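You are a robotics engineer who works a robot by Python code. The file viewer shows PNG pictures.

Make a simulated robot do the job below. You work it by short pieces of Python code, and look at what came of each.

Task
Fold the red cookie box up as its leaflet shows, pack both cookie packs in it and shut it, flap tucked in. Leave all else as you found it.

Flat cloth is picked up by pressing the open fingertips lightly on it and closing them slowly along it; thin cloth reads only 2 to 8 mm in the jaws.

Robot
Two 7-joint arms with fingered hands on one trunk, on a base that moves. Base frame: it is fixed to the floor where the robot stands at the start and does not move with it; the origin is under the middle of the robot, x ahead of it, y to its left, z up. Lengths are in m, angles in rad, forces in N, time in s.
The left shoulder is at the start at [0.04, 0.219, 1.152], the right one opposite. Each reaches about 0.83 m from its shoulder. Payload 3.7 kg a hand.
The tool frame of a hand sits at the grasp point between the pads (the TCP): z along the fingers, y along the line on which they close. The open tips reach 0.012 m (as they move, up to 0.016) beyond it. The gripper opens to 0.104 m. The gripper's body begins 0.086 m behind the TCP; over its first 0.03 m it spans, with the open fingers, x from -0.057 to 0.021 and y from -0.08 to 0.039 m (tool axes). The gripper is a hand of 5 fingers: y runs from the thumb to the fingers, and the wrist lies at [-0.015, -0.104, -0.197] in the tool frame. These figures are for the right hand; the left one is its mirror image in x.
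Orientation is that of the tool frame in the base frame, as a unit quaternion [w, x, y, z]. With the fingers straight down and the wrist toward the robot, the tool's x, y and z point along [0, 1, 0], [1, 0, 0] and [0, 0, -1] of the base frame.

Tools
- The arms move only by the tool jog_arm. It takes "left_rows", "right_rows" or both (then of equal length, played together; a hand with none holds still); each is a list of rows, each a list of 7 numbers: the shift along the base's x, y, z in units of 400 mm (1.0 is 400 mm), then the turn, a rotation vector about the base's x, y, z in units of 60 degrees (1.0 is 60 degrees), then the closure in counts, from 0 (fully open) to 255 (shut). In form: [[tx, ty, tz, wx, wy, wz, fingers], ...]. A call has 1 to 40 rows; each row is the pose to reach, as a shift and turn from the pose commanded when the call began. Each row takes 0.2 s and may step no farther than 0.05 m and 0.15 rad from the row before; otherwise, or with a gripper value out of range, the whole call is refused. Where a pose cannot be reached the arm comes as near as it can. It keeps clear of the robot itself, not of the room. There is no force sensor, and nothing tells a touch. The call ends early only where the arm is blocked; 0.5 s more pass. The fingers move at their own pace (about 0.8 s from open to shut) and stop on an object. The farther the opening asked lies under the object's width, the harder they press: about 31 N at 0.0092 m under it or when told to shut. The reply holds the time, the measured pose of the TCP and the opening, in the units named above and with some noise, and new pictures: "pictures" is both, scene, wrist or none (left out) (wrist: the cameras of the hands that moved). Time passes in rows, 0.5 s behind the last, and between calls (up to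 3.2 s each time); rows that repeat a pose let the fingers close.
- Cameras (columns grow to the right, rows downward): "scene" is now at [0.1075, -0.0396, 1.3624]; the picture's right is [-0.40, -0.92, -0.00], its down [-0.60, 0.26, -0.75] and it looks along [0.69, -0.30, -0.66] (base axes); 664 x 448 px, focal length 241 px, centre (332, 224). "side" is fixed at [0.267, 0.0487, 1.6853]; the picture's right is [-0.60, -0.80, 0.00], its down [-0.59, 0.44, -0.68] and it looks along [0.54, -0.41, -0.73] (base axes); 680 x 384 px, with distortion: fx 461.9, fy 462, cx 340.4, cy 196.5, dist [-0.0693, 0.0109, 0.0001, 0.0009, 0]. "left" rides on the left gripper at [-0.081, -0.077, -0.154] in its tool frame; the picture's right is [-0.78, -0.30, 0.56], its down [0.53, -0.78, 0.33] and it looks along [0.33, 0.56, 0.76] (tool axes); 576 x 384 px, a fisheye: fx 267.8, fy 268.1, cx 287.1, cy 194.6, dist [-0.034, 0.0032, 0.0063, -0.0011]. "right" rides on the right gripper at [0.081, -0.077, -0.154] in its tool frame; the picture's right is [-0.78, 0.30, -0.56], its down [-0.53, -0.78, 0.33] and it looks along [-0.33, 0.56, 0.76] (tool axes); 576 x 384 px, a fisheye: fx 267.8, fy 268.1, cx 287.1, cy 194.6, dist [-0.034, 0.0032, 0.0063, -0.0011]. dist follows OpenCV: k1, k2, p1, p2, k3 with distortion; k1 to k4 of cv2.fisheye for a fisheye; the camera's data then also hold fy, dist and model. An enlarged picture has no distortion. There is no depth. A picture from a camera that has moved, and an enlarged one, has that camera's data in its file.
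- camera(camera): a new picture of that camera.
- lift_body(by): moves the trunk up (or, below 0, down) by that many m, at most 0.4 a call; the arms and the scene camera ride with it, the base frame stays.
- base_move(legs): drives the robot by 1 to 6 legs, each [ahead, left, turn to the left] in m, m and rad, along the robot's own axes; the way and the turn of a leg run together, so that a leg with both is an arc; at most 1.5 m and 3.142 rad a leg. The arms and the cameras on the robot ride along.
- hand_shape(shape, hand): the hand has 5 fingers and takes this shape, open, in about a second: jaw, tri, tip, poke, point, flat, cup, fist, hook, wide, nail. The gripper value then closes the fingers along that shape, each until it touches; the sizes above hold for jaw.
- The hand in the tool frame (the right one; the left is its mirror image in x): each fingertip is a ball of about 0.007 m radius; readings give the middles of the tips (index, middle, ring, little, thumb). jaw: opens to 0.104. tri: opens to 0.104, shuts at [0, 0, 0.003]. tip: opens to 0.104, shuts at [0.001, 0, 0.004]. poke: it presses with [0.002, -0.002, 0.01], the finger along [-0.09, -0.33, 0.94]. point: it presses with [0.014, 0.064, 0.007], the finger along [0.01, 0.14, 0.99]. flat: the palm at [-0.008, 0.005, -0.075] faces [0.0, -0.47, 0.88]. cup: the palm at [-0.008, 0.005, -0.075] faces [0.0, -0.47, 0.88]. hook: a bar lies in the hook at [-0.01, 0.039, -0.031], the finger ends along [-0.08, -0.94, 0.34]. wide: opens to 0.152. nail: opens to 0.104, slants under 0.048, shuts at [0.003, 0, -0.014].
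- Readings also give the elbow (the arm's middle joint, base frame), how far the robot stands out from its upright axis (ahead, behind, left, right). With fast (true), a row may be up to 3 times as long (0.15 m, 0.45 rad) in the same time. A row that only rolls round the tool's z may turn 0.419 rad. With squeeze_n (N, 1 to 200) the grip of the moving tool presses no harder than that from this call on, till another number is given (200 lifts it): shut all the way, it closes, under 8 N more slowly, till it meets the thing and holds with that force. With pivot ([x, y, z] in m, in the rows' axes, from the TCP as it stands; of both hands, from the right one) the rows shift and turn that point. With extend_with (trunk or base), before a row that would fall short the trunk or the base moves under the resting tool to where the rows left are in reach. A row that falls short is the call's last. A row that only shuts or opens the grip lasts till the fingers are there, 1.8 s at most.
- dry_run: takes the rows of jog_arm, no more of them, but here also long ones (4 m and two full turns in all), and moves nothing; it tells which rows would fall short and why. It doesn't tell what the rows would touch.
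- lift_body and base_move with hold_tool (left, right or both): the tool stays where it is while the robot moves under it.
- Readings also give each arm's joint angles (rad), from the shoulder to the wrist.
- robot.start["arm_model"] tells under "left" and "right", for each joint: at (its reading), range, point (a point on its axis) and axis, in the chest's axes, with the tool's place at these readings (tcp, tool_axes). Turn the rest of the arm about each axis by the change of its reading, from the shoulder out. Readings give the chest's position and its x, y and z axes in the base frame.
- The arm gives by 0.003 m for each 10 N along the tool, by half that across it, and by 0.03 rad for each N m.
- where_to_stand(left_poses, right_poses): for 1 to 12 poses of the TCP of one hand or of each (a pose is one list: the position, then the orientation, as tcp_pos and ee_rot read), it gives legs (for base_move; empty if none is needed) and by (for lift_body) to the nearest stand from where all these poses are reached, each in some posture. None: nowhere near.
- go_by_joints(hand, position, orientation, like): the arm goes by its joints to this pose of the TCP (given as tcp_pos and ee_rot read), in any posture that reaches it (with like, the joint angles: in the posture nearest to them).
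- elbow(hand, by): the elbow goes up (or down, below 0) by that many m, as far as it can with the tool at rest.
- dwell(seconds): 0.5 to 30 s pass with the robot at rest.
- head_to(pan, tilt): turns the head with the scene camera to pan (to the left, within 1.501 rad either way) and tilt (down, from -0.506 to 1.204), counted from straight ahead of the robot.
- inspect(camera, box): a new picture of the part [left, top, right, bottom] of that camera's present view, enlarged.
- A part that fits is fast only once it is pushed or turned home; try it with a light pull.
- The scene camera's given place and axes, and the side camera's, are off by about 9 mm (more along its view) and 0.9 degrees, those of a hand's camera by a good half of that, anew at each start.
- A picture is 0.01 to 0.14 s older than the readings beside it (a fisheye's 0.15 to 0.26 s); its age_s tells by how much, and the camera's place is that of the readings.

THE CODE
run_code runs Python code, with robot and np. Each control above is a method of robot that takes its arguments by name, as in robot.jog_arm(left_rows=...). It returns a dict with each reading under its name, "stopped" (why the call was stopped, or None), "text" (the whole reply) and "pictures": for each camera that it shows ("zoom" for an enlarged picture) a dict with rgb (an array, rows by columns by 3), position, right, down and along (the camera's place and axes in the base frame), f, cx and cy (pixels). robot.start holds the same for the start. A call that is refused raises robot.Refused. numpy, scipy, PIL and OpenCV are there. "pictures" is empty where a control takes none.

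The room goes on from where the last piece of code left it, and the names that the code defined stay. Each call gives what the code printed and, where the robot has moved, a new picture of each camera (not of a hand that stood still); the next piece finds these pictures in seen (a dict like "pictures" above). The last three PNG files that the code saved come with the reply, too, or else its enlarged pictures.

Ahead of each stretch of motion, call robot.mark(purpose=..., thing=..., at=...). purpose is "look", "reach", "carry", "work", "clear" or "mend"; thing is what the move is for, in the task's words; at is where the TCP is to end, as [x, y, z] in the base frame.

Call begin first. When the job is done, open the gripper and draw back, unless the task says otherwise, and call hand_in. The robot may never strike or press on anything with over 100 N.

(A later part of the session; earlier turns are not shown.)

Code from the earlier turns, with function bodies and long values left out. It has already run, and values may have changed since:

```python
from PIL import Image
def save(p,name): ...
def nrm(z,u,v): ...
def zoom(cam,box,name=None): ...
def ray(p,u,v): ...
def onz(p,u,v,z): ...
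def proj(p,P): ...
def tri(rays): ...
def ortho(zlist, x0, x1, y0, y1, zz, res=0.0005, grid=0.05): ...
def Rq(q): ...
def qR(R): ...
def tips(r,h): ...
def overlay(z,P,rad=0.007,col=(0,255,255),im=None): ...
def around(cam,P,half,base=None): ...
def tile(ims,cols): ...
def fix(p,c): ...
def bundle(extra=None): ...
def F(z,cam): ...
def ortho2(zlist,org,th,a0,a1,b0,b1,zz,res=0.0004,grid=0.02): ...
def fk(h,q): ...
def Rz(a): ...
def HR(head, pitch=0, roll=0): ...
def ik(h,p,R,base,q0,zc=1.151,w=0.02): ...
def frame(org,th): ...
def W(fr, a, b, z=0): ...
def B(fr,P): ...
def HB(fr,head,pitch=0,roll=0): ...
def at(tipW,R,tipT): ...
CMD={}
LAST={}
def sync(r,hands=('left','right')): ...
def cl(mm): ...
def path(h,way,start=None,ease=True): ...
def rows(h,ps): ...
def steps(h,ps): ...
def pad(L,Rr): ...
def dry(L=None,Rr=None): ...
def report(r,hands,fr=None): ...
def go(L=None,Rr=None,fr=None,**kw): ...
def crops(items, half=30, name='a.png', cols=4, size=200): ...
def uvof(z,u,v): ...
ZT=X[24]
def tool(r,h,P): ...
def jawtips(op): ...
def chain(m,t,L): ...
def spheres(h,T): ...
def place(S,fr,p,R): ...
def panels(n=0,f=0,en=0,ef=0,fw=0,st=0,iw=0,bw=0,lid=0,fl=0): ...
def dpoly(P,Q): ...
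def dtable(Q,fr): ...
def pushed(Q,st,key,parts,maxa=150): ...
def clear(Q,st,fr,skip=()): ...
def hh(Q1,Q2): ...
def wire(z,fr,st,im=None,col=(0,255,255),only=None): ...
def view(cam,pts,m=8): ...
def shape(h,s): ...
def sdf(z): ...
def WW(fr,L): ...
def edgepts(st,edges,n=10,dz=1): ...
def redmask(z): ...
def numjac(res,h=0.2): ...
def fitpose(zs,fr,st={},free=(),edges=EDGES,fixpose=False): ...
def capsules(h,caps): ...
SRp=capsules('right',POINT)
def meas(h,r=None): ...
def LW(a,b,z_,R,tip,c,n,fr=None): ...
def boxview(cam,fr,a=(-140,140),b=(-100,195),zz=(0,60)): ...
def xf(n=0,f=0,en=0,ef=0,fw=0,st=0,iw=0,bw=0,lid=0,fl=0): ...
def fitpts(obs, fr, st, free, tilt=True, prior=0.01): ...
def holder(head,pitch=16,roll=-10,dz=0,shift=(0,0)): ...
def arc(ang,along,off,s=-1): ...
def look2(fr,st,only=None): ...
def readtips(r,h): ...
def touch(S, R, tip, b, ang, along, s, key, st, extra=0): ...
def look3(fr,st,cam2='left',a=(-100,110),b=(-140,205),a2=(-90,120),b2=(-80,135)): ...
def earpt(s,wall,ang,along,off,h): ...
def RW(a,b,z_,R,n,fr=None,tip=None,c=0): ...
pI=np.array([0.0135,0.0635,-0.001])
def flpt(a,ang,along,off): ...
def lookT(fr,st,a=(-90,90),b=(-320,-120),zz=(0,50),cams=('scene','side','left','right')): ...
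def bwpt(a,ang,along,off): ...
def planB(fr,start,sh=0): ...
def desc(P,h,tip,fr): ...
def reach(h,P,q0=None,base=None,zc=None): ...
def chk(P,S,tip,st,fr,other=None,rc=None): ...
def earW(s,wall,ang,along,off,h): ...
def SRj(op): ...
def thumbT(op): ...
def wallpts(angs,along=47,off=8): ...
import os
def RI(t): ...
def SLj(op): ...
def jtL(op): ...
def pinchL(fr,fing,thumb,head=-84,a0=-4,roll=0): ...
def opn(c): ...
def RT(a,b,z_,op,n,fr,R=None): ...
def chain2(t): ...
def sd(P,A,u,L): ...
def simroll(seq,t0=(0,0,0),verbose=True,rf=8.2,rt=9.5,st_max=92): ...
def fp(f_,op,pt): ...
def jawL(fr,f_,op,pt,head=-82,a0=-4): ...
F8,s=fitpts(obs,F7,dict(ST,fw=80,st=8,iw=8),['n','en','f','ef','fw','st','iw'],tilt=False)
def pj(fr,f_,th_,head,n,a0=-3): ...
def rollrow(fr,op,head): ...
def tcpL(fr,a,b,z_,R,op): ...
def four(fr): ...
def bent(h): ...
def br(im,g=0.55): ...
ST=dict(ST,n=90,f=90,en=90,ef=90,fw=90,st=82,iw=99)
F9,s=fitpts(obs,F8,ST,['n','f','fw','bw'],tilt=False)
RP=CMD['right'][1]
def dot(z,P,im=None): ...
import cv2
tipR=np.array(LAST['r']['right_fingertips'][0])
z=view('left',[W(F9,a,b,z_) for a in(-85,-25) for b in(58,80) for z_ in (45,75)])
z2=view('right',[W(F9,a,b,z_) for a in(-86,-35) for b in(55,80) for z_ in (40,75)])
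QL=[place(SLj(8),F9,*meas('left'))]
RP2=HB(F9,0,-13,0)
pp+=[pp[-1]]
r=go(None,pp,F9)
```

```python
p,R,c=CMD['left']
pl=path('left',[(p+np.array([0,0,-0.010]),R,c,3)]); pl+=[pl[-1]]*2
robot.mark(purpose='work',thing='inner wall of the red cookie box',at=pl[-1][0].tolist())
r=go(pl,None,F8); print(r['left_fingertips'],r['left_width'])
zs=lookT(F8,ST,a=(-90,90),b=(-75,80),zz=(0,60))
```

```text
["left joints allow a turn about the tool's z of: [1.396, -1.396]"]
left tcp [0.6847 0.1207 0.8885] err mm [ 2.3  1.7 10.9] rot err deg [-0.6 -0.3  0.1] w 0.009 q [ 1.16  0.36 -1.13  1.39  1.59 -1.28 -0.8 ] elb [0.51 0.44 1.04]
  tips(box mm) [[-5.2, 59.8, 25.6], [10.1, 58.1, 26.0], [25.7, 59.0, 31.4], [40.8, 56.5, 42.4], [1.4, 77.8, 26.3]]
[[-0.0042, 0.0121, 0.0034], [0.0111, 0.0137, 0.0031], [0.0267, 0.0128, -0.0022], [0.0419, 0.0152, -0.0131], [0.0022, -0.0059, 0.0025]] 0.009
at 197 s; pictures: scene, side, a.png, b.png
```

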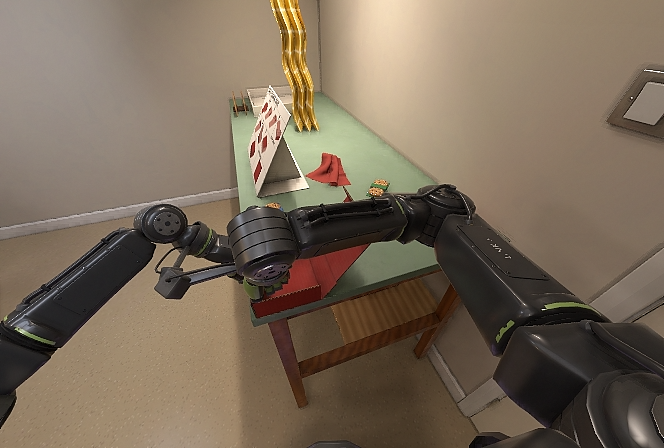

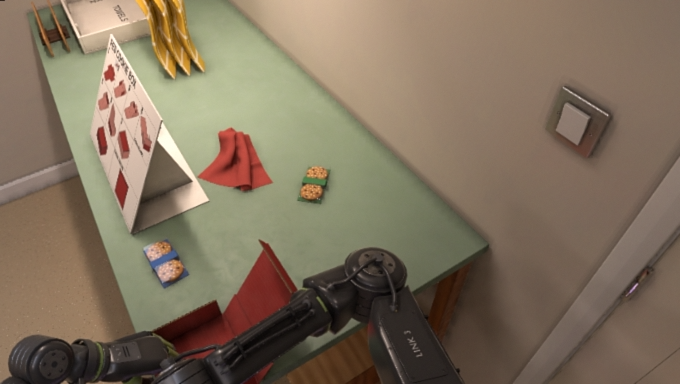

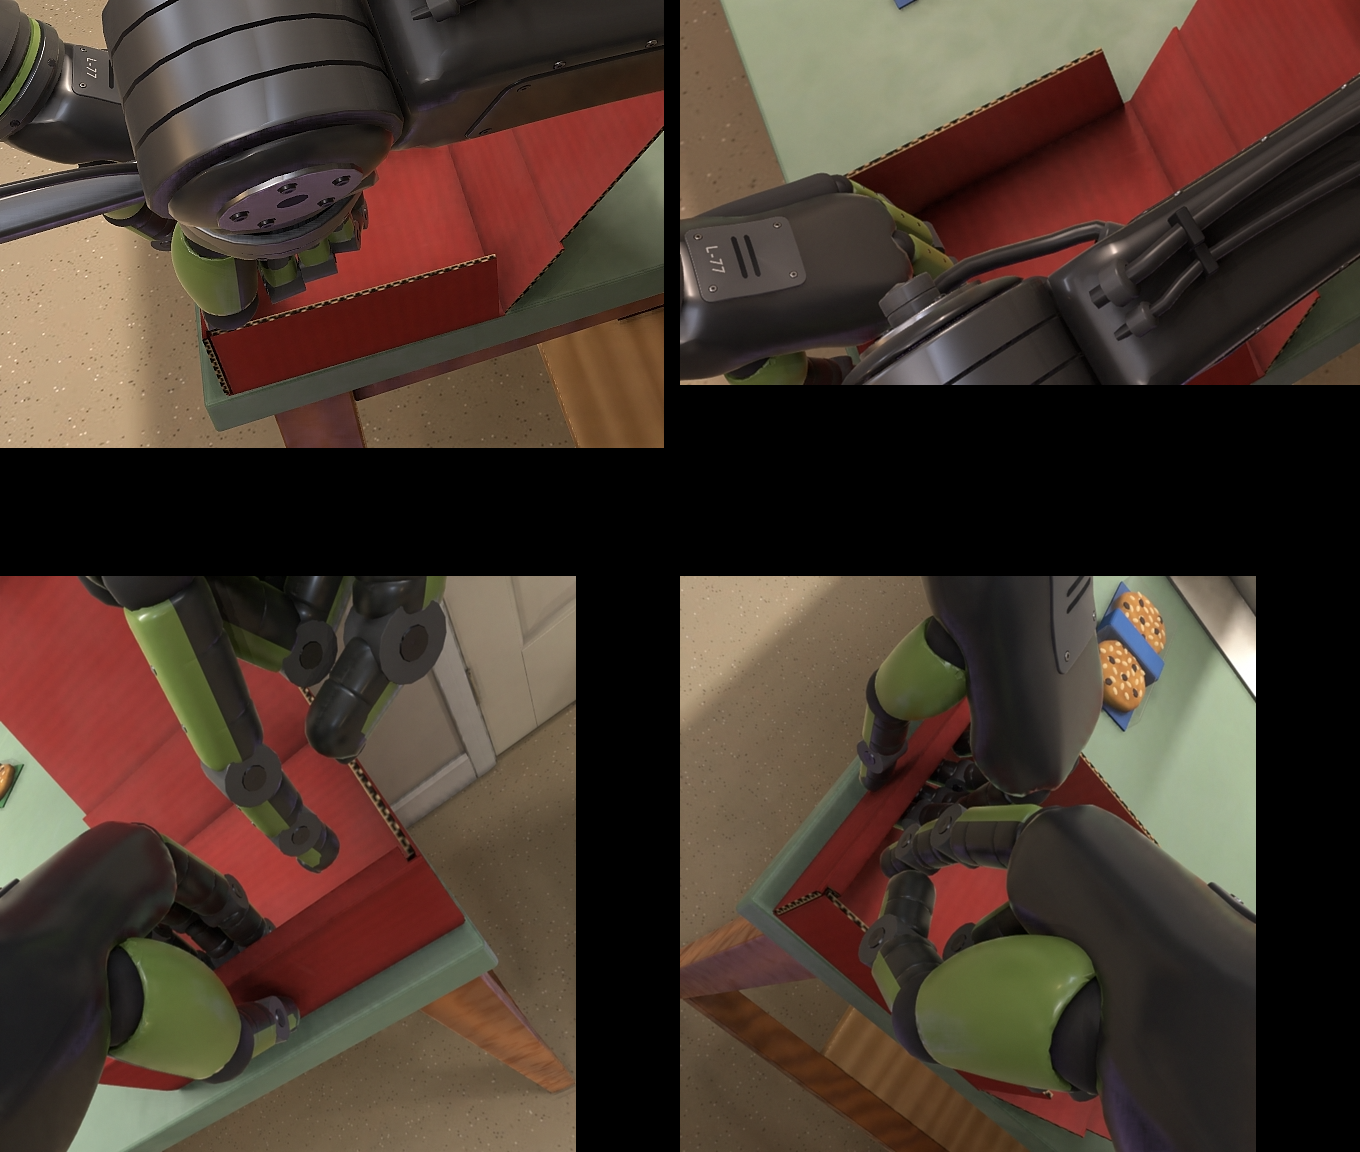

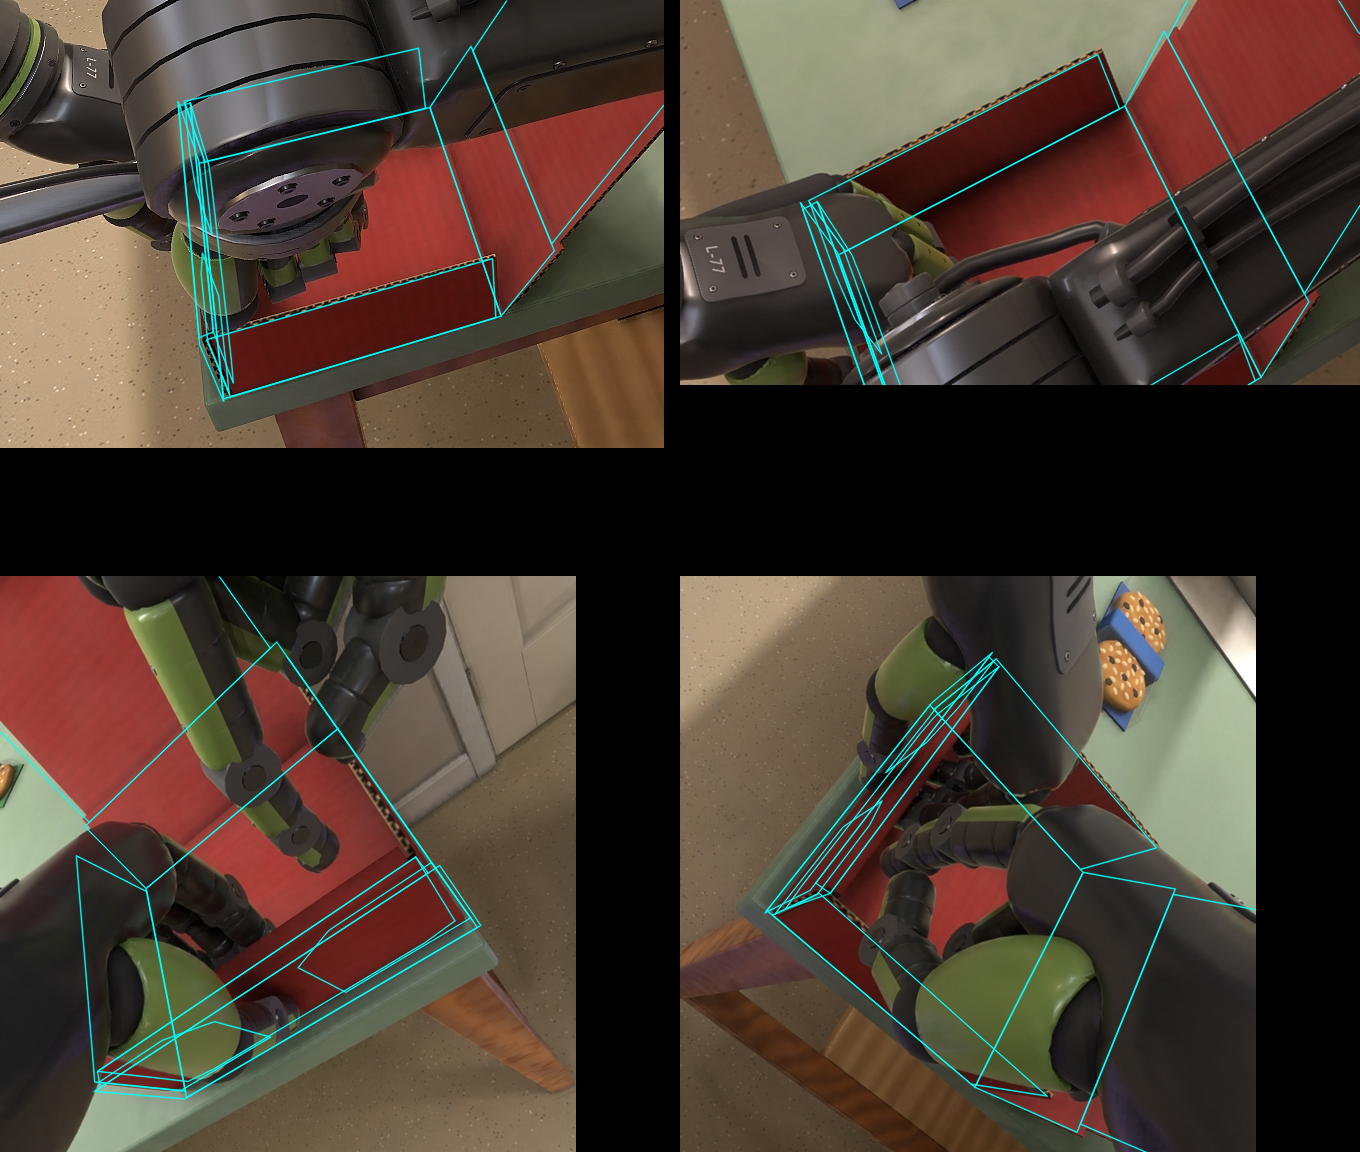

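```python
obs=[(zs['scene'],(230,394),'fw',(-83,73.5)),(zs['scene'],(496,255),'n',(-137,-72)),(zs['scene'],(212,334),'n',(-137,70)),(zs['scene'],(563,249),'bw',(-81.5,-131)),
(zs['side'],(421,50),'f',(137,-72)),(zs['side'],(494,27),'bw',(81.5,-131)),(zs['side'],(639,297),'bw',(-81.5,-131)),
(zs['left'],(412,282),'n',(-137,70)),(zs['left'],(464,343),'fw',(-83,73.5,0)),(zs['left'],(182,514),'fw',(83,73.5,0)),
(zs['right'],(95,336),'fw',(-83,73.5)),(zs['right'],(144,314),'fw',(-83,128.5)),(zs['right'],(372,521),'n',(-137,-72))]
F10,s=fitpts(obs,F8,ST,['n','f','fw','bw'],tilt=False)
r=LAST['r']; print(np.round(B(F10,tips(r,'right')),1)[0])
z=view('right',[W(F10,a,b,z_) for a in(-86,-66) for b in(58,78) for z_ in (48,62)]);z2=view('left',[W(F10,a,b,z_) for a in(-86,-66) for b in(58,78) for z_ in (48,62)])
Image.fromarray(tile([br(z['rgb'],0.7),wire(z,F10,dict(s,st=90,iw=90)),br(z2['rgb'],0.7),wire(z2,F10,dict(s,st=90,iw=90))],2)).save('a.png'); os.remove('b.png')
```

```text
shift [ 1.8 -4.2 -0. ] rot [ 0.   0.  -0.7] yaw -5.6 table frame [ 82.7 -87.4] {'n': 90.4, 'f': 89.6, 'fw': 91.4, 'bw': 54.9} res [0.4 0.7 1.1 0.6 2.7 1.4 0.8 1.1 3.4 2.  1.  1.3 0.1]
[-60.4  61.2  73.6]
at 197 s; pictures: a.png
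```

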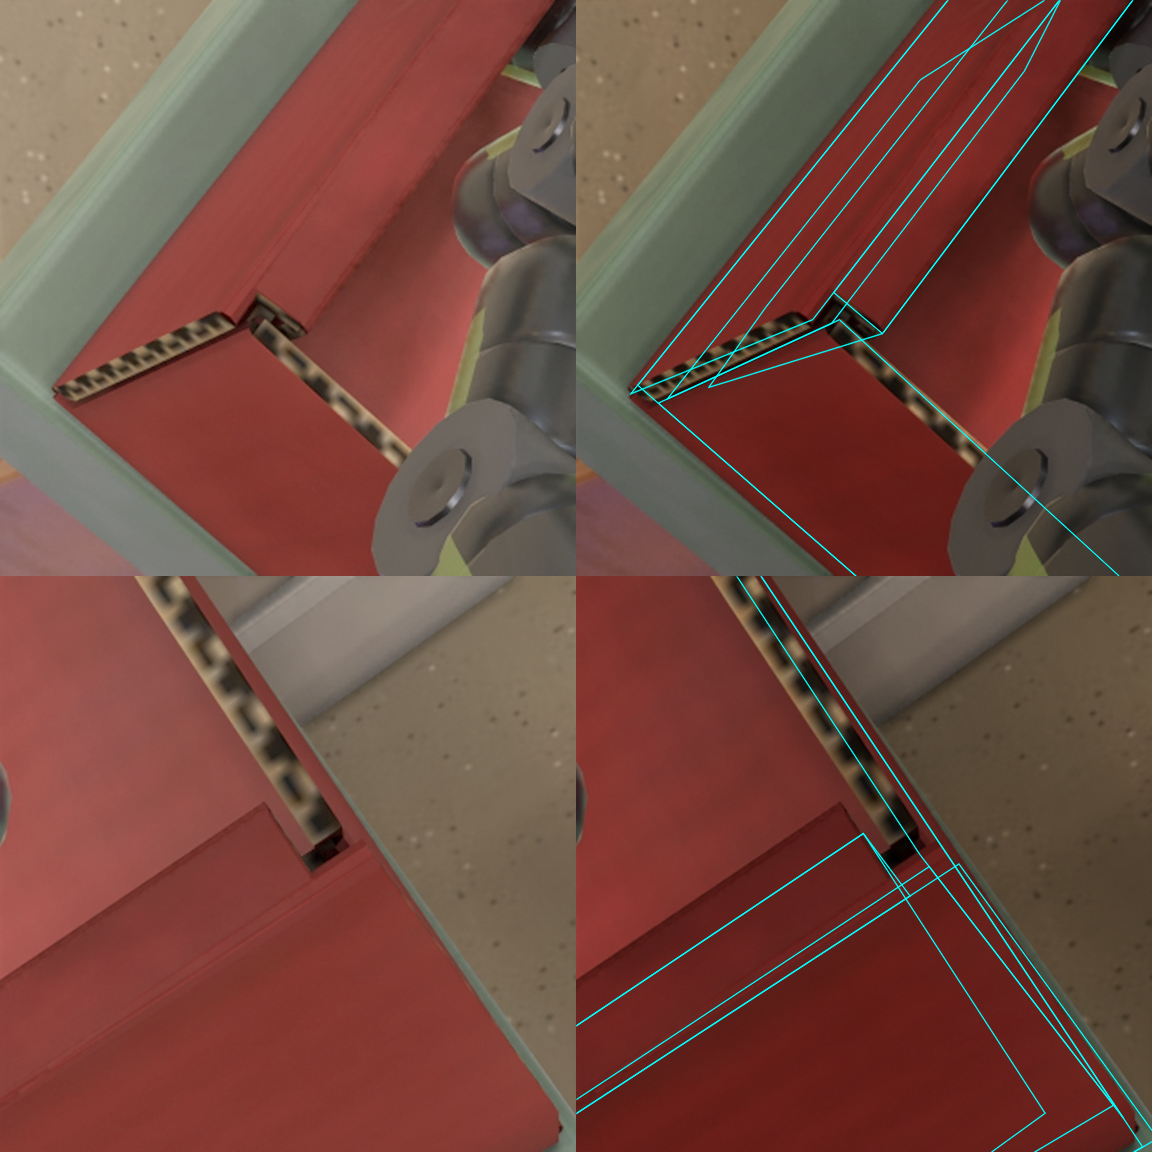

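```python
tipR=np.array([0.013,0.063,-0.0003])
pp=path('right',[RW(-56,67.8,70,RP2,2,F10,tip=tipR),RW(-56,67.8,55,RP2,4,F10,tip=tipR)]); pp+=[pp[-1]]*2
robot.mark(purpose='work',thing='top of the inner wall of the red cookie box',at=pp[-1][0].tolist())
r=go(None,pp,F10); print(r['right_fingertips'][0]); print(np.round(B(F10,tips(r,'left')),1),r['left_width'],r['left_tcp_pos'])
z=view('right',[W(F10,a,b,z_) for a in(-86,-56) for b in(58,78) for z_ in (48,62)]);z2=view('left',[W(F10,a,b,z_) for a in(-86,-50) for b in(58,78) for z_ in (48,62)])
Image.fromarray(tile([br(z['rgb'],0.7),wire(z,F10,dict(s,st=90,iw=90)),br(z2['rgb'],0.7),wire(z2,F10,dict(s,st=90,iw=90))],2)).save('a.png')
```

```text
["right joints allow a turn about the tool's z of: [1.92, -3.142]"]
right tcp [0.5697 0.1028 0.9372] err mm [-1.5  1.7  8.7] rot err deg [ 0.4 -2.3 -0.1] w 0.0961 q [ 1.4   0.42 -1.42  2.14  1.02 -1.74  1.57] elb [ 0.53 -0.2   1.11]
  tips(box mm) [[-58.4, 69.0, 67.0], [-111.6, 37.4, 134.7], [-111.2, 21.7, 140.7], [-108.3, 9.8, 146.0], [-85.4, 69.2, 98.6]]
[0.0128, 0.0616, -0.0008]
[[-8.  64.1 25.2]
 [ 7.3 62.6 25.7]
 [24.5 62.5 31. ]
 [38.  61.4 42.2]
 [-2.4 81.  27.6]] 0.009 [0.6845, 0.1209, 0.8882]
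at 199 s; pictures: scene, right, side, a.png
```

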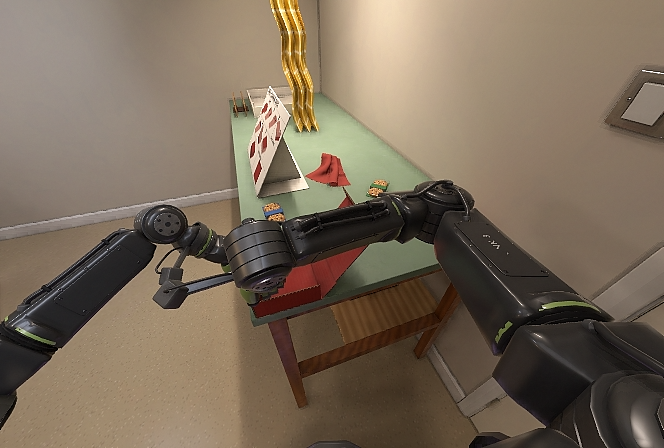

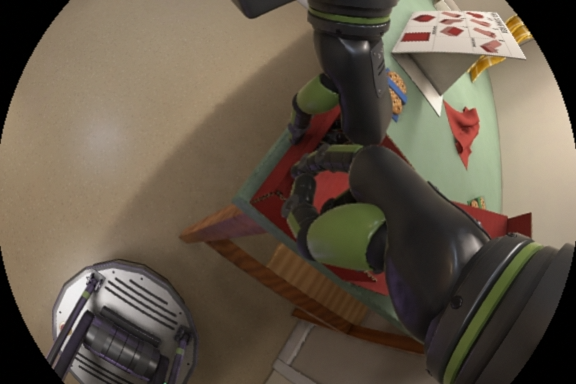

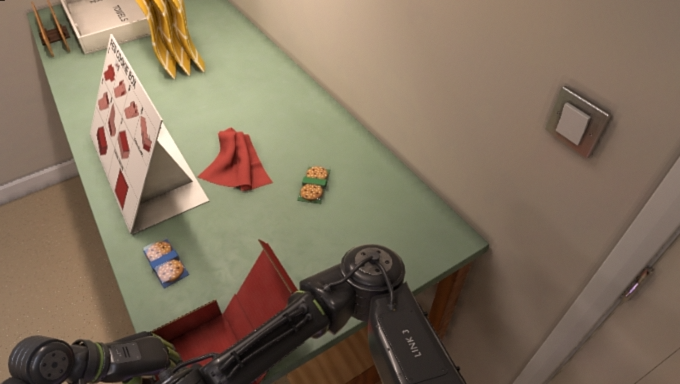

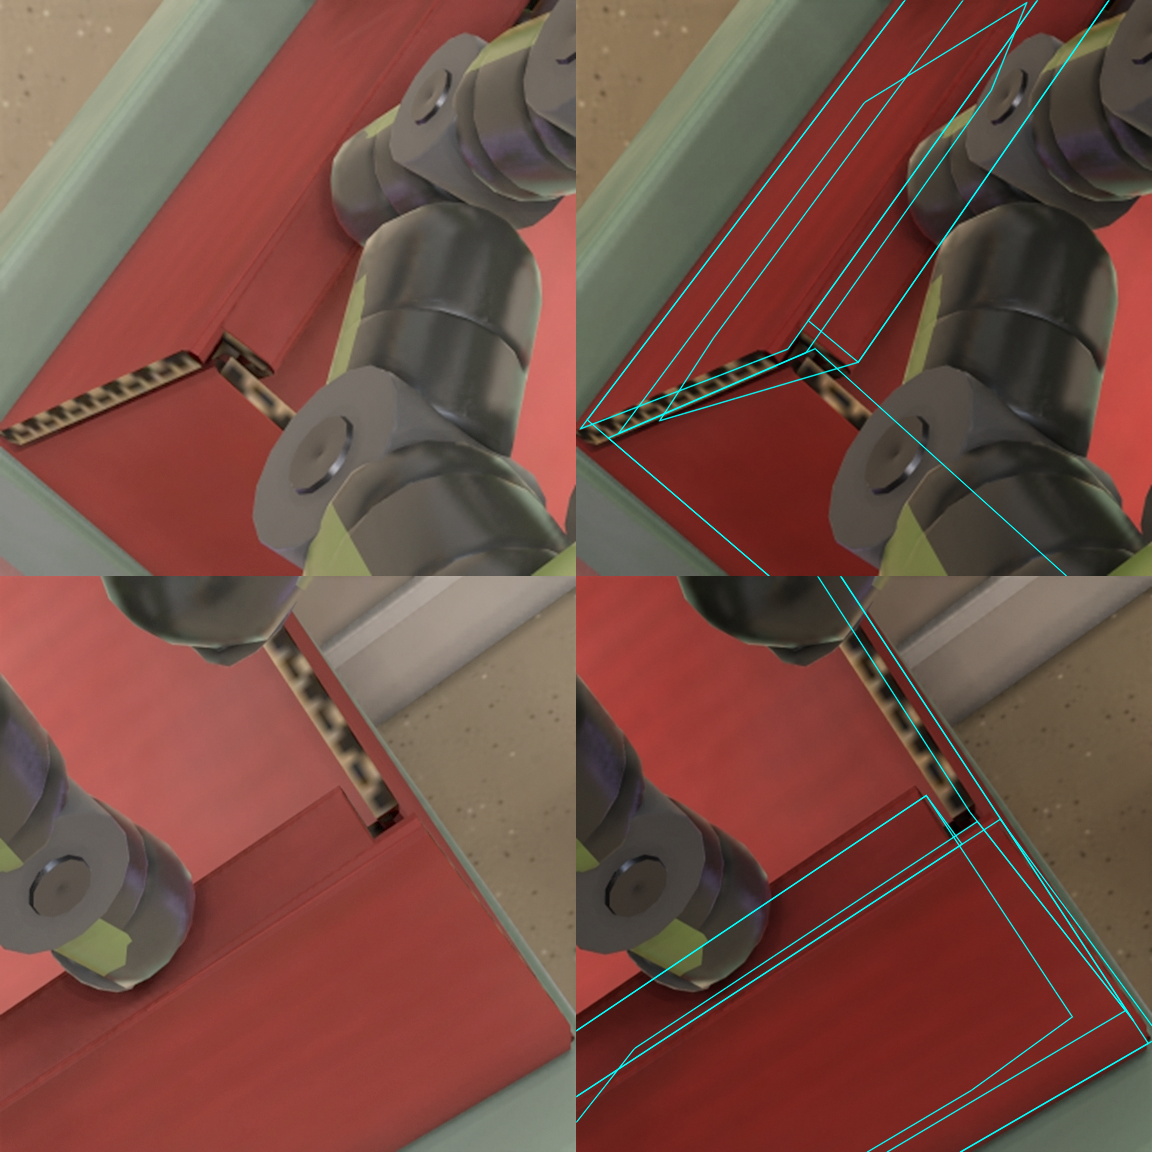

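```python
zb=view('side',[[0.94+dx,0.008+dy,ZT] for dx in(-.07,.07) for dy in(-.04,.04)]); zg=view('side',[[0.9355+dx,-0.3835+dy,ZT] for dx in(-.06,.06) for dy in(-.06,.06)])
zb2=view('right',[[0.94+dx,0.008+dy,ZT] for dx in(-.07,.07) for dy in(-.04,.04)]); zg2=view('scene',[[0.9355+dx,-0.3835+dy,ZT] for dx in(-.06,.06) for dy in(-.06,.06)])
Image.fromarray(tile([x['rgb'] for x in (zb,zg,zb2,zg2)],2)).save('a.png')
zr=view('right',[[x,y,0.0] for x in(0.1,0.75) for y in(-0.25,0.35)]); zl=view('left',[[x,y,0.0] for x in(0.2,0.75) for y in(-0.15,0.35)])
def grid(z,zz,col,im):
    for x in np.arange(0.2,0.81,0.1):
        for y in np.arange(-0.3,0.41,0.1):
            u,v=np.ravel(proj(z,np.array([x,y,zz])))[:2]
            if 0<u<2000 and 0<v<2000: cv2.circle(im,(int(u),int(v)),2,col,-1); cv2.putText(im,f'{x*10:.0f},{y*10:.0f}',(int(u)+3,int(v)),0,0.33,col)
    return im
Image.fromarray(tile([grid(z,0,(255,255,0),z['rgb'].copy()) for z in (zr,zl)],2)).save('b.png')
print(LAST['r']['stands out'])
```

```text
[0.568, 0.351, 0.392, 0.391]
at 199 s; pictures: a.png, b.png
```

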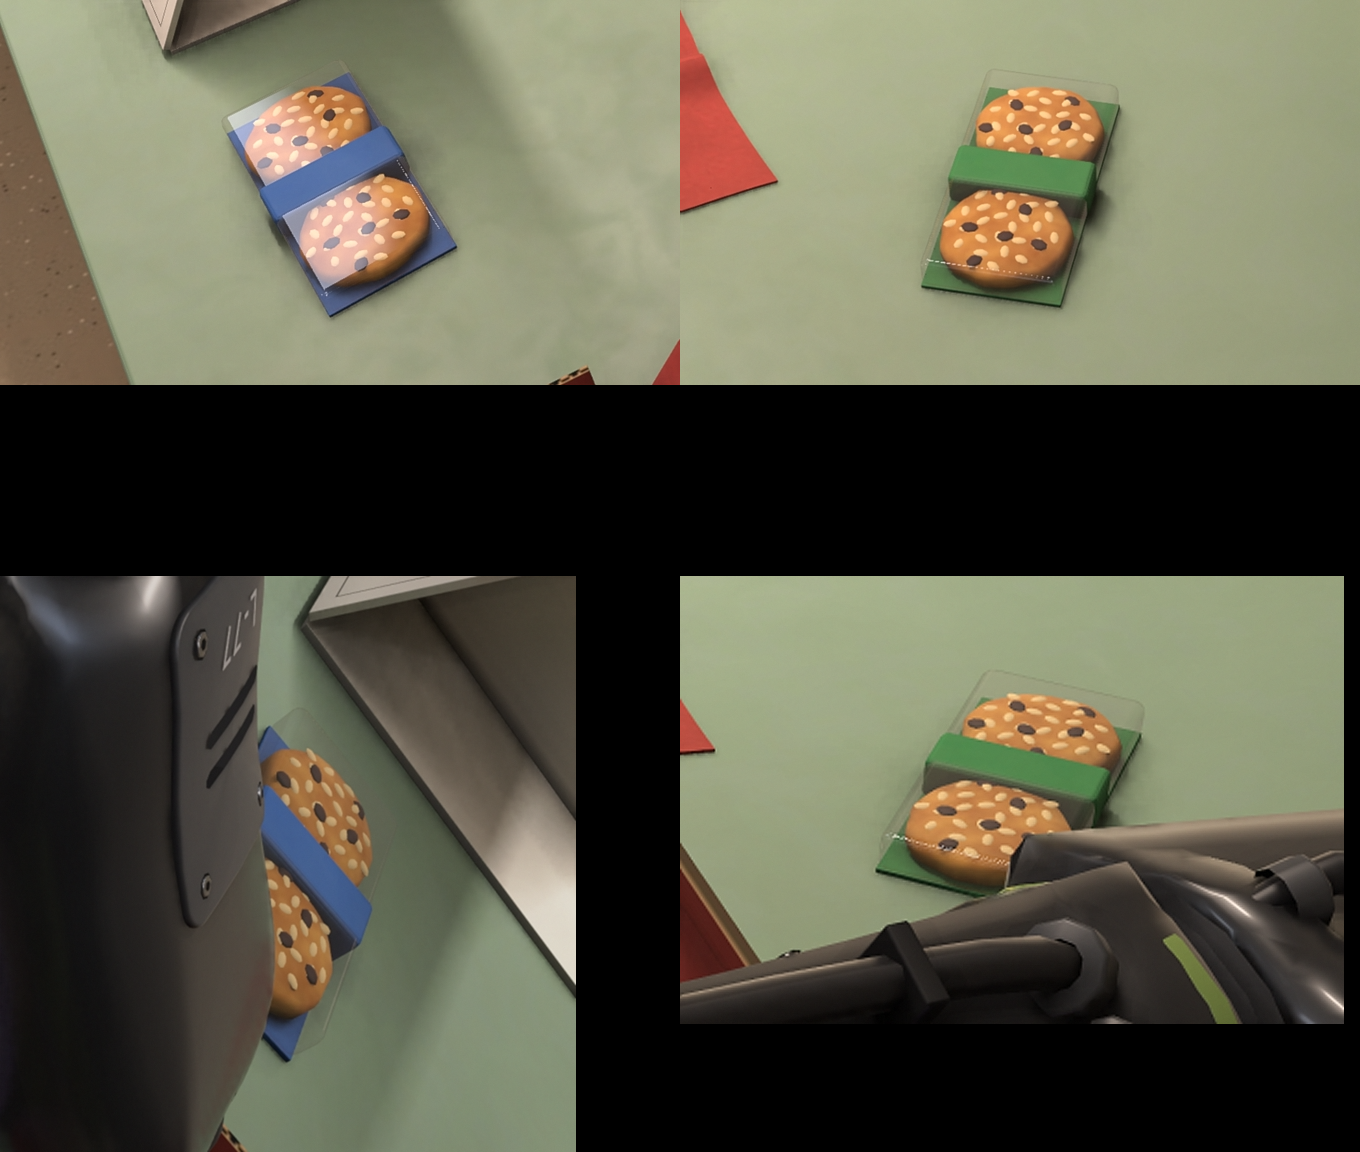

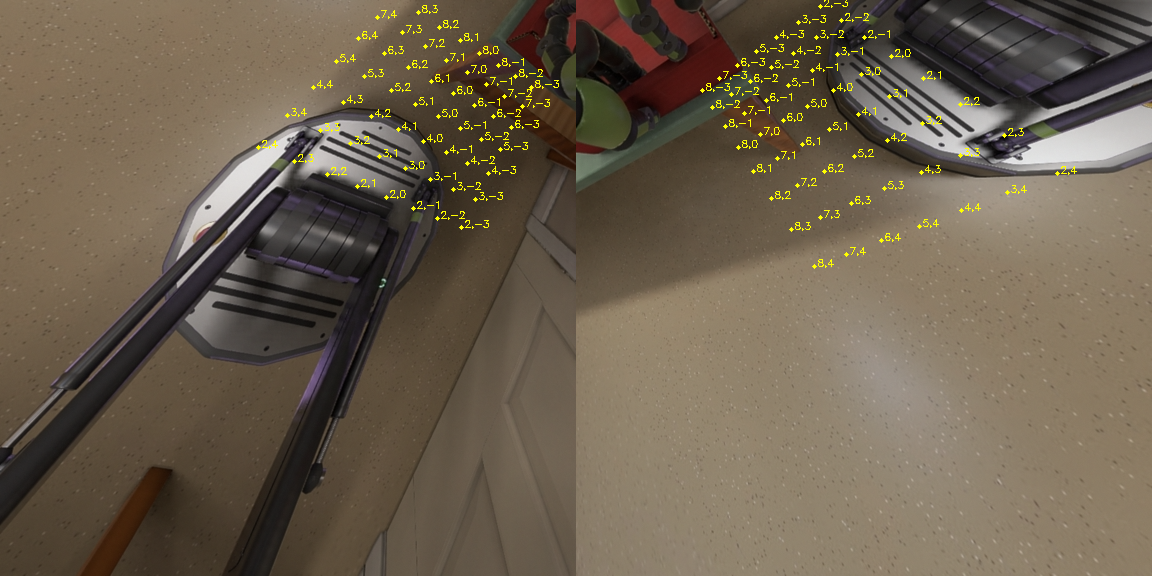

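```python
p,R,c=CMD['left']
pl=[(p+np.array([0,0,0.005]),R,255),(p+np.array([-0.000,0,0.010]),R,255),(p+np.array([0,0,0.011]),R,cl(32)),(p+np.array([0,0,0.012]),R,cl(36)),(p+np.array([0,0,0.013]),R,cl(36))]
pr=path('right',[RW(-56,67.8,72,RP2,2,F10,tip=tipR),RW(-62,40,100,RP2,3,F10,tip=tipR)])
robot.mark(purpose='clear',thing='front wall of the red cookie box',at=pl[-1][0].tolist())
r=go(pl,pr,F10)
zs=lookT(F10,dict(ST,st=88,iw=92,bw=55),a=(-90,90),b=(-20,80),zz=(0,60))
```

```text
["left joints allow a turn about the tool's z of: [1.571, -1.571]", "right joints allow a turn about the tool's z of: [2.269, -4.189]"]
left tcp [0.6812 0.1195 0.8922] err mm [-1.2  0.5  1.6] rot err deg [-0.1  0.  -0. ] w 0.0351 q [ 1.16  0.36 -1.13  1.4   1.58 -1.29 -0.78] elb [0.51 0.44 1.04]
  tips(box mm) [[-13.5, 49.3, 28.4], [3.8, 49.7, 27.9], [21.5, 49.2, 32.2], [36.5, 47.6, 43.8], [-7.6, 100.6, 29.0]]
right tcp [0.5615 0.0746 0.9745] err mm [-1.   0.6  1. ] rot err deg [-0.2 -0.1  0. ] w 0.0961 q [ 1.52  0.5  -1.38  2.2   1.2  -1.75  1.57] elb [ 0.52 -0.23  1.15]
  tips(box mm) [[-64.2, 41.6, 100.0], [-114.9, 9.3, 172.0], [-114.2, -6.2, 178.2], [-111.1, -18.1, 183.5], [-90.1, 40.7, 134.5]]
at 202 s; pictures: scene, right, left, side, a.png, b.png
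```

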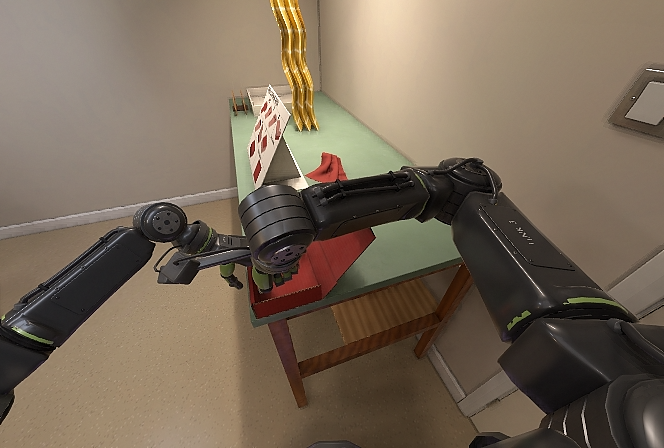

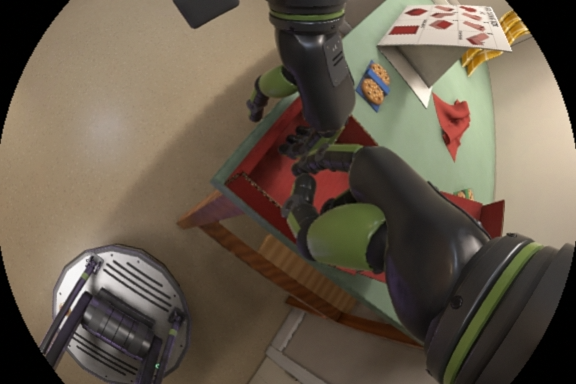

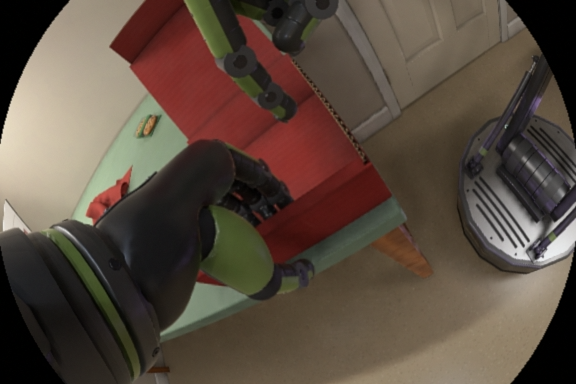

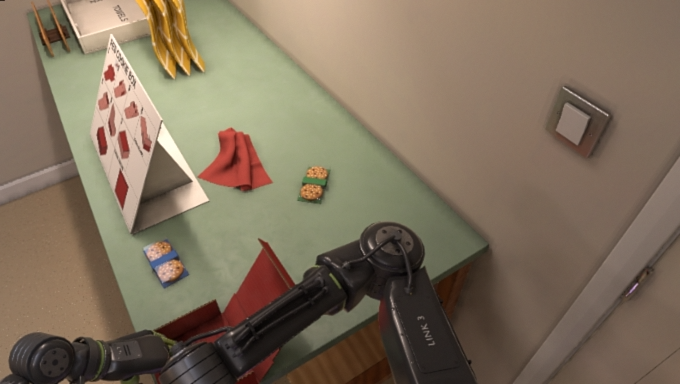

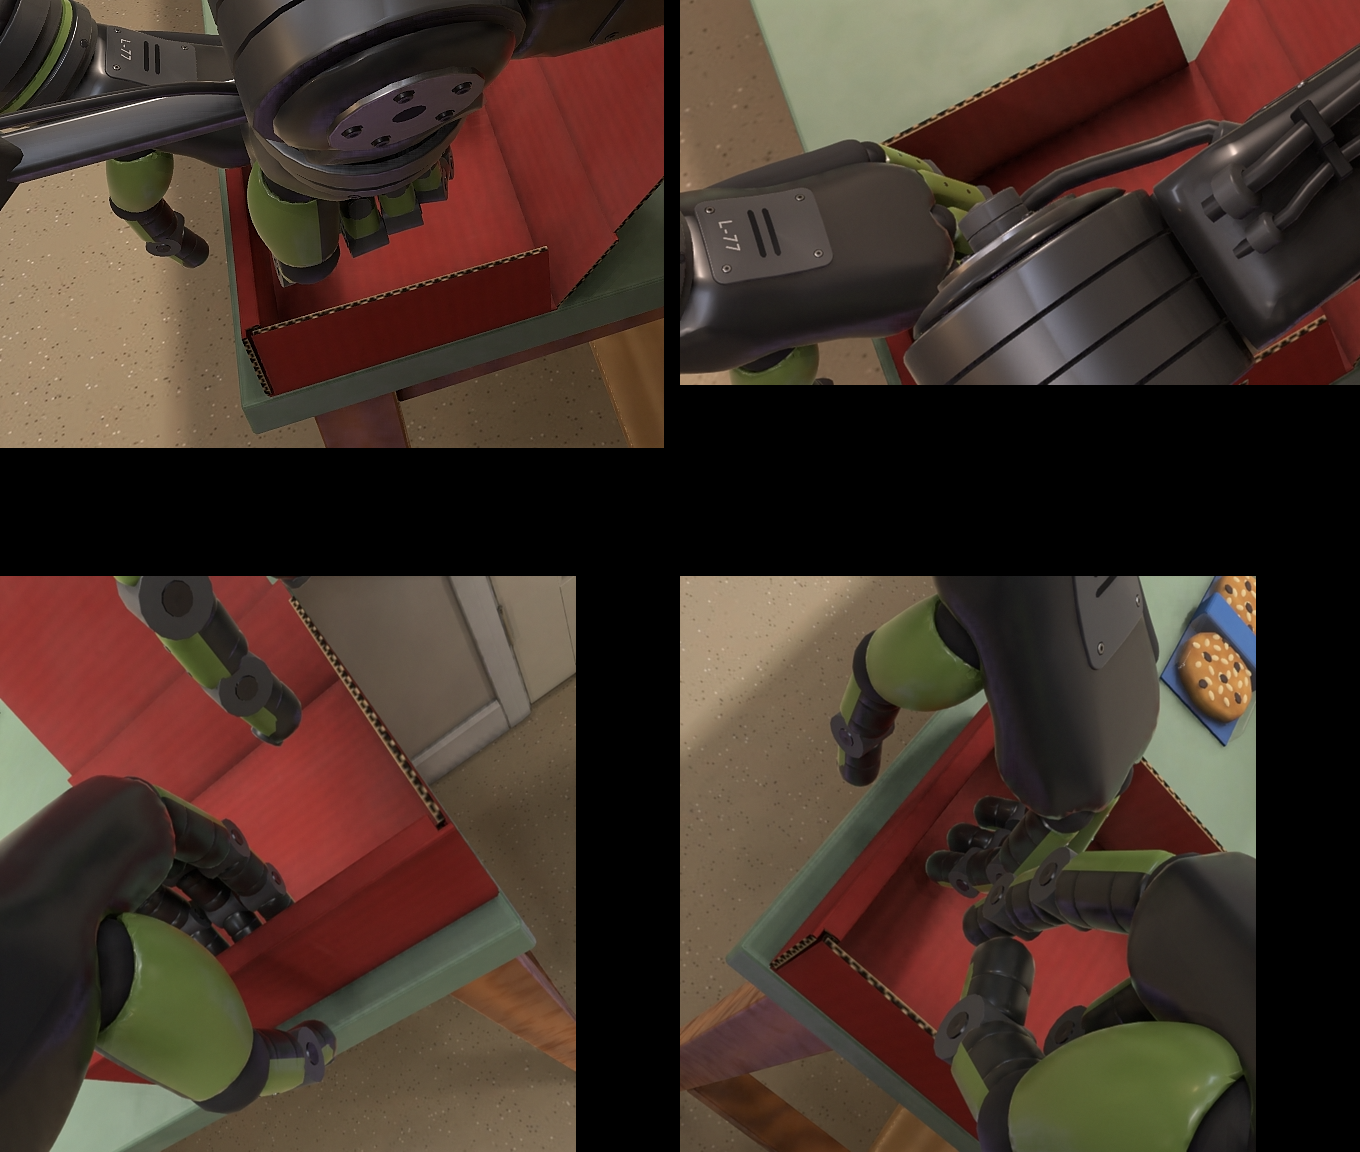

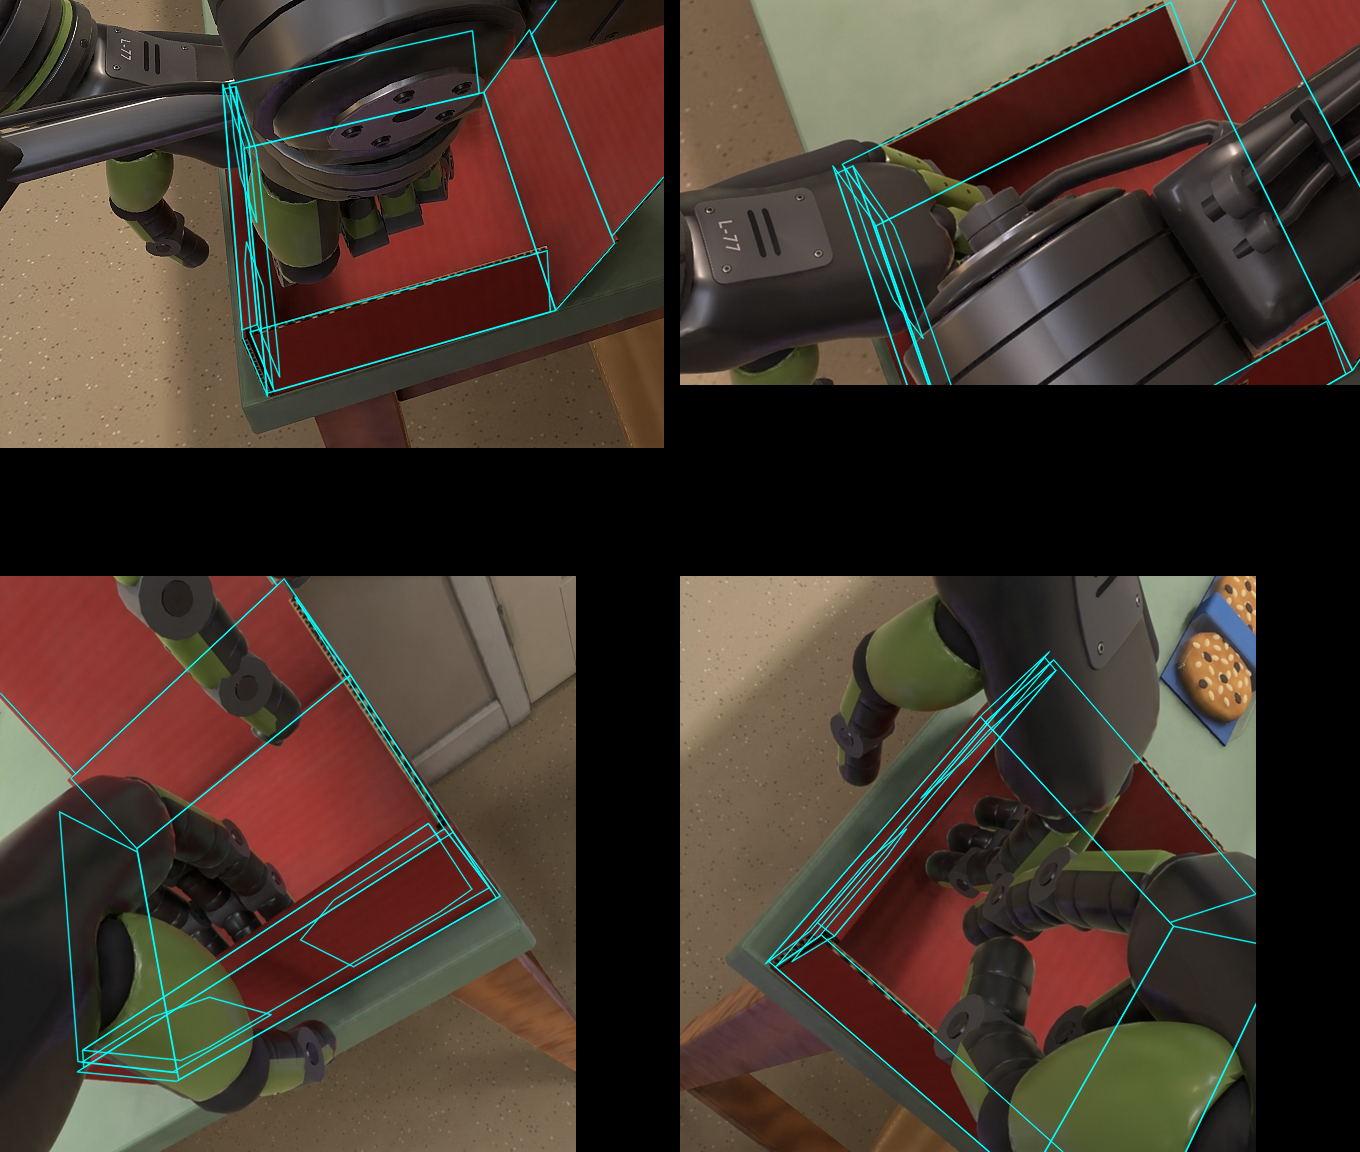

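```python
ST=dict(ST,n=90,f=90,en=90,ef=90,fw=90,st=88,iw=92,bw=55,lid=0,fl=62)
def corners(z,uv,zz):
    return np.array([onz(z,u,v,zz) for u,v in uv])
cb=corners(zb,[(332,316),(456,246),(348,75),(228,137)],ZT+0.001); cg=corners(zg,[(242,286),(381,304),(439,104),(309,88)],ZT+0.001)
for nm,c in(('blue',cb),('green',cg)):
    e=(c[3]-c[0]+c[2]-c[1])/2; w=(c[1]-c[0]+c[2]-c[3])/2
    print(nm,np.round(c.mean(0),4),'len',round(np.linalg.norm(e)*1000,1),'wid',round(np.linalg.norm(w)*1000,1),'ang',round(np.degrees(np.arctan2(e[1],e[0])),1))
SH=np.array([0.105,-0.06,0])
PBl=np.array([0.940,0.008,0]); PGr=np.array([0.9355,-0.3835,0])
RB=HR(0,0,0); RG=HR(-48,0,0)
pL0=CMD['left'][0]
pl=path('left',[(pL0+[0,0,0.06],CMD['left'][1],cl(40),3),(np.array([0.745,0.10,0.995]),HR(-58,0,0),cl(80),5),(PBl-SH+[0,0,0.985],RB,0,8)])
pr=path('right',[(np.array([0.60,-0.02,1.10]),HR(-5,-4,0),0,5),(np.array([0.70,-0.17,1.115]),HR(-22,0,0),0,5),(PGr-SH+[0,0,0.99],RG,0,6)])
rl=reach('left',pl); rr=reach('right',pr)
def forearm(p,R,el,h):
    w=p+R@np.array([0.015 if h=='left' else -0.015,-0.104,-0.197]); return np.array([np.r_[w*(1-s)+el*s,50,8] for s in np.linspace(0,1,8)])
def withfa(Q,p,R,el,h,fr):
    A=forearm(p,R,el,h); A[:,:3]=B(fr,A[:,:3]); return np.vstack([Q,A])
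for i in range(len(pl)):
    Ql=withfa(place(SLj(opn(pl[i][2])),F10,*pl[i][:2]),*pl[i][:2],rl[i][2],'left',F10); Qr=withfa(place(SRp,F10,*pr[i][:2]),*pr[i][:2],rr[i][2],'right',F10)
    print(i,np.round(pl[i][0],3),clear(Ql,ST,F10),np.round(pr[i][0],3),clear(Qr,ST,F10),hh(Ql,Qr),np.round(rl[i][1],1),np.round(rr[i][1],1))
r=dry(pl,pr)
```

```text
blue [0.9371 0.0082 0.8606] len 116.2 wid 56.8 ang 0.2
green [ 0.9338 -0.3829  0.8606] len 117.3 wid 57.4 ang -48.0
0 [0.682 0.119 0.903] {'ef': (14, 2), 'st': (11, 3), 'iw': (10, 0)} [0.565 0.068 0.986] {} (26, 5, 0) [ 1.2  0.3 -1.1  1.4  1.6 -1.3 -0.8] [ 1.5  0.5 -1.4  2.2  1.2 -1.8  1.5]
1 [0.682 0.119 0.929] {'st': (13, 1), 'iw': (13, 1)} [0.57  0.052 1.015] {} (28, 5, 0) [ 1.2  0.3 -1.1  1.4  1.6 -1.3 -0.7] [ 1.6  0.6 -1.3  2.2  1.3 -1.8  1.5]
2 [0.682 0.119 0.951] {} [0.579 0.03  1.052] {} (42, 5, 0) [ 1.3  0.3 -1.1  1.4  1.6 -1.4 -0.7] [ 1.7  0.6 -1.2  2.2  1.3 -1.8  1.5]
3 [0.687 0.118 0.963] {} [0.589 0.005 1.083] {} (69, 5, 0) [ 1.3  0.3 -1.1  1.4  1.6 -1.4 -0.7] [ 1.7  0.7 -1.2  2.2  1.4 -1.8  1.4]
4 [0.699 0.114 0.975] {} [ 0.6  -0.02  1.1 ] {} (92, 5, 0) [ 1.3  0.3 -1.1  1.4  1.6 -1.3 -0.5] [ 1.7  0.8 -1.2  2.2  1.4 -1.9  1.4]
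5 [0.714 0.109 0.985] {} [ 0.614 -0.046  1.105] {} (114, 5, 0) [ 1.3  0.3 -1.1  1.4  1.5 -1.3 -0.4] [ 1.7  0.8 -1.2  2.1  1.3 -1.8  1.3]
6 [0.731 0.104 0.992] {} [ 0.633 -0.076  1.109] {} (120, 7, 7) [ 1.4  0.3 -1.1  1.4  1.4 -1.3 -0.2] [ 1.7  0.9 -1.2  2.1  1.3 -1.8  1.3]
7 [0.745 0.1   0.995] {} [ 0.655 -0.108  1.112] {} (120, 7, 7) [ 1.4  0.3 -1.1  1.4  1.3 -1.3 -0. ] [ 1.7  0.9 -1.2  2.   1.2 -1.8  1.2]
8 [0.758 0.096 0.995] {} [ 0.678 -0.14   1.114] {} (124, 7, 7) [ 1.4  0.3 -1.2  1.4  1.2 -1.2  0.1] [ 1.7  1.  -1.2  1.9  1.2 -1.8  1.2]
9 [0.772 0.091 0.993] {} [ 0.7   -0.17   1.115] {} (125, 7, 7) [ 1.4  0.2 -1.2  1.3  1.1 -1.3  0.3] [ 1.7  1.  -1.2  1.8  1.2 -1.8  1.1]
10 [0.787 0.085 0.992] {} [ 0.724 -0.201  1.106] {} (123, 7, 7) [ 1.4  0.2 -1.2  1.3  1.  -1.3  0.5] [ 1.7  1.  -1.2  1.7  1.1 -1.7  1.1]
11 [0.802 0.08  0.99 ] {} [ 0.752 -0.234  1.083] {} (119, 7, 7) [ 1.4  0.1 -1.2  1.2  0.9 -1.3  0.6] [ 1.7  1.  -1.3  1.6  1.  -1.7  1.1]
12 [0.815 0.075 0.988] {} [ 0.781 -0.268  1.052] {} (120, 7, 7) [ 1.5  0.1 -1.2  1.1  0.9 -1.3  0.8] [ 1.6  0.9 -1.3  1.4  1.  -1.6  1.1]
13 [0.825 0.072 0.987] {} [ 0.806 -0.296  1.022] {} (129, 7, 7) [ 1.5 -0.  -1.3  1.   0.8 -1.3  0.9] [ 1.6  0.9 -1.3  1.3  0.9 -1.5  1.1]
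14 [0.832 0.069 0.985] {} [ 0.824 -0.316  0.999] {} (139, 7, 7) [ 1.5 -0.1 -1.3  0.9  0.8 -1.4  0.9] [ 1.5  0.8 -1.4  1.1  0.9 -1.4  1.1]
15 [0.835 0.068 0.985] {} [ 0.83  -0.324  0.99 ] {} (145, 7, 7) [ 1.5 -0.1 -1.3  0.9  0.8 -1.4  0.9] [ 1.5  0.8 -1.4  1.1  0.9 -1.4  1.1]
left rows 16 max step [0.026 0.172]
right rows 16 max step [0.053 0.1  ]
every row is in reach
left fingertips at the last pose, as now bent (base frame): [[0.86, 0.062, 0.982], [0.86, 0.079, 0.982], [0.86, 0.096, 0.986], [0.862, 0.111, 0.998], [0.809, 0.068, 0.983]]
right fingertips at the last pose, as now bent (base frame): [[0.881, -0.361, 0.991], [0.817, -0.325, 1.048], [0.804, -0.333, 1.054], [0.795, -0.341, 1.058], [0.862, -0.334, 1.018]]
at 202 s; pictures: scene, side
```

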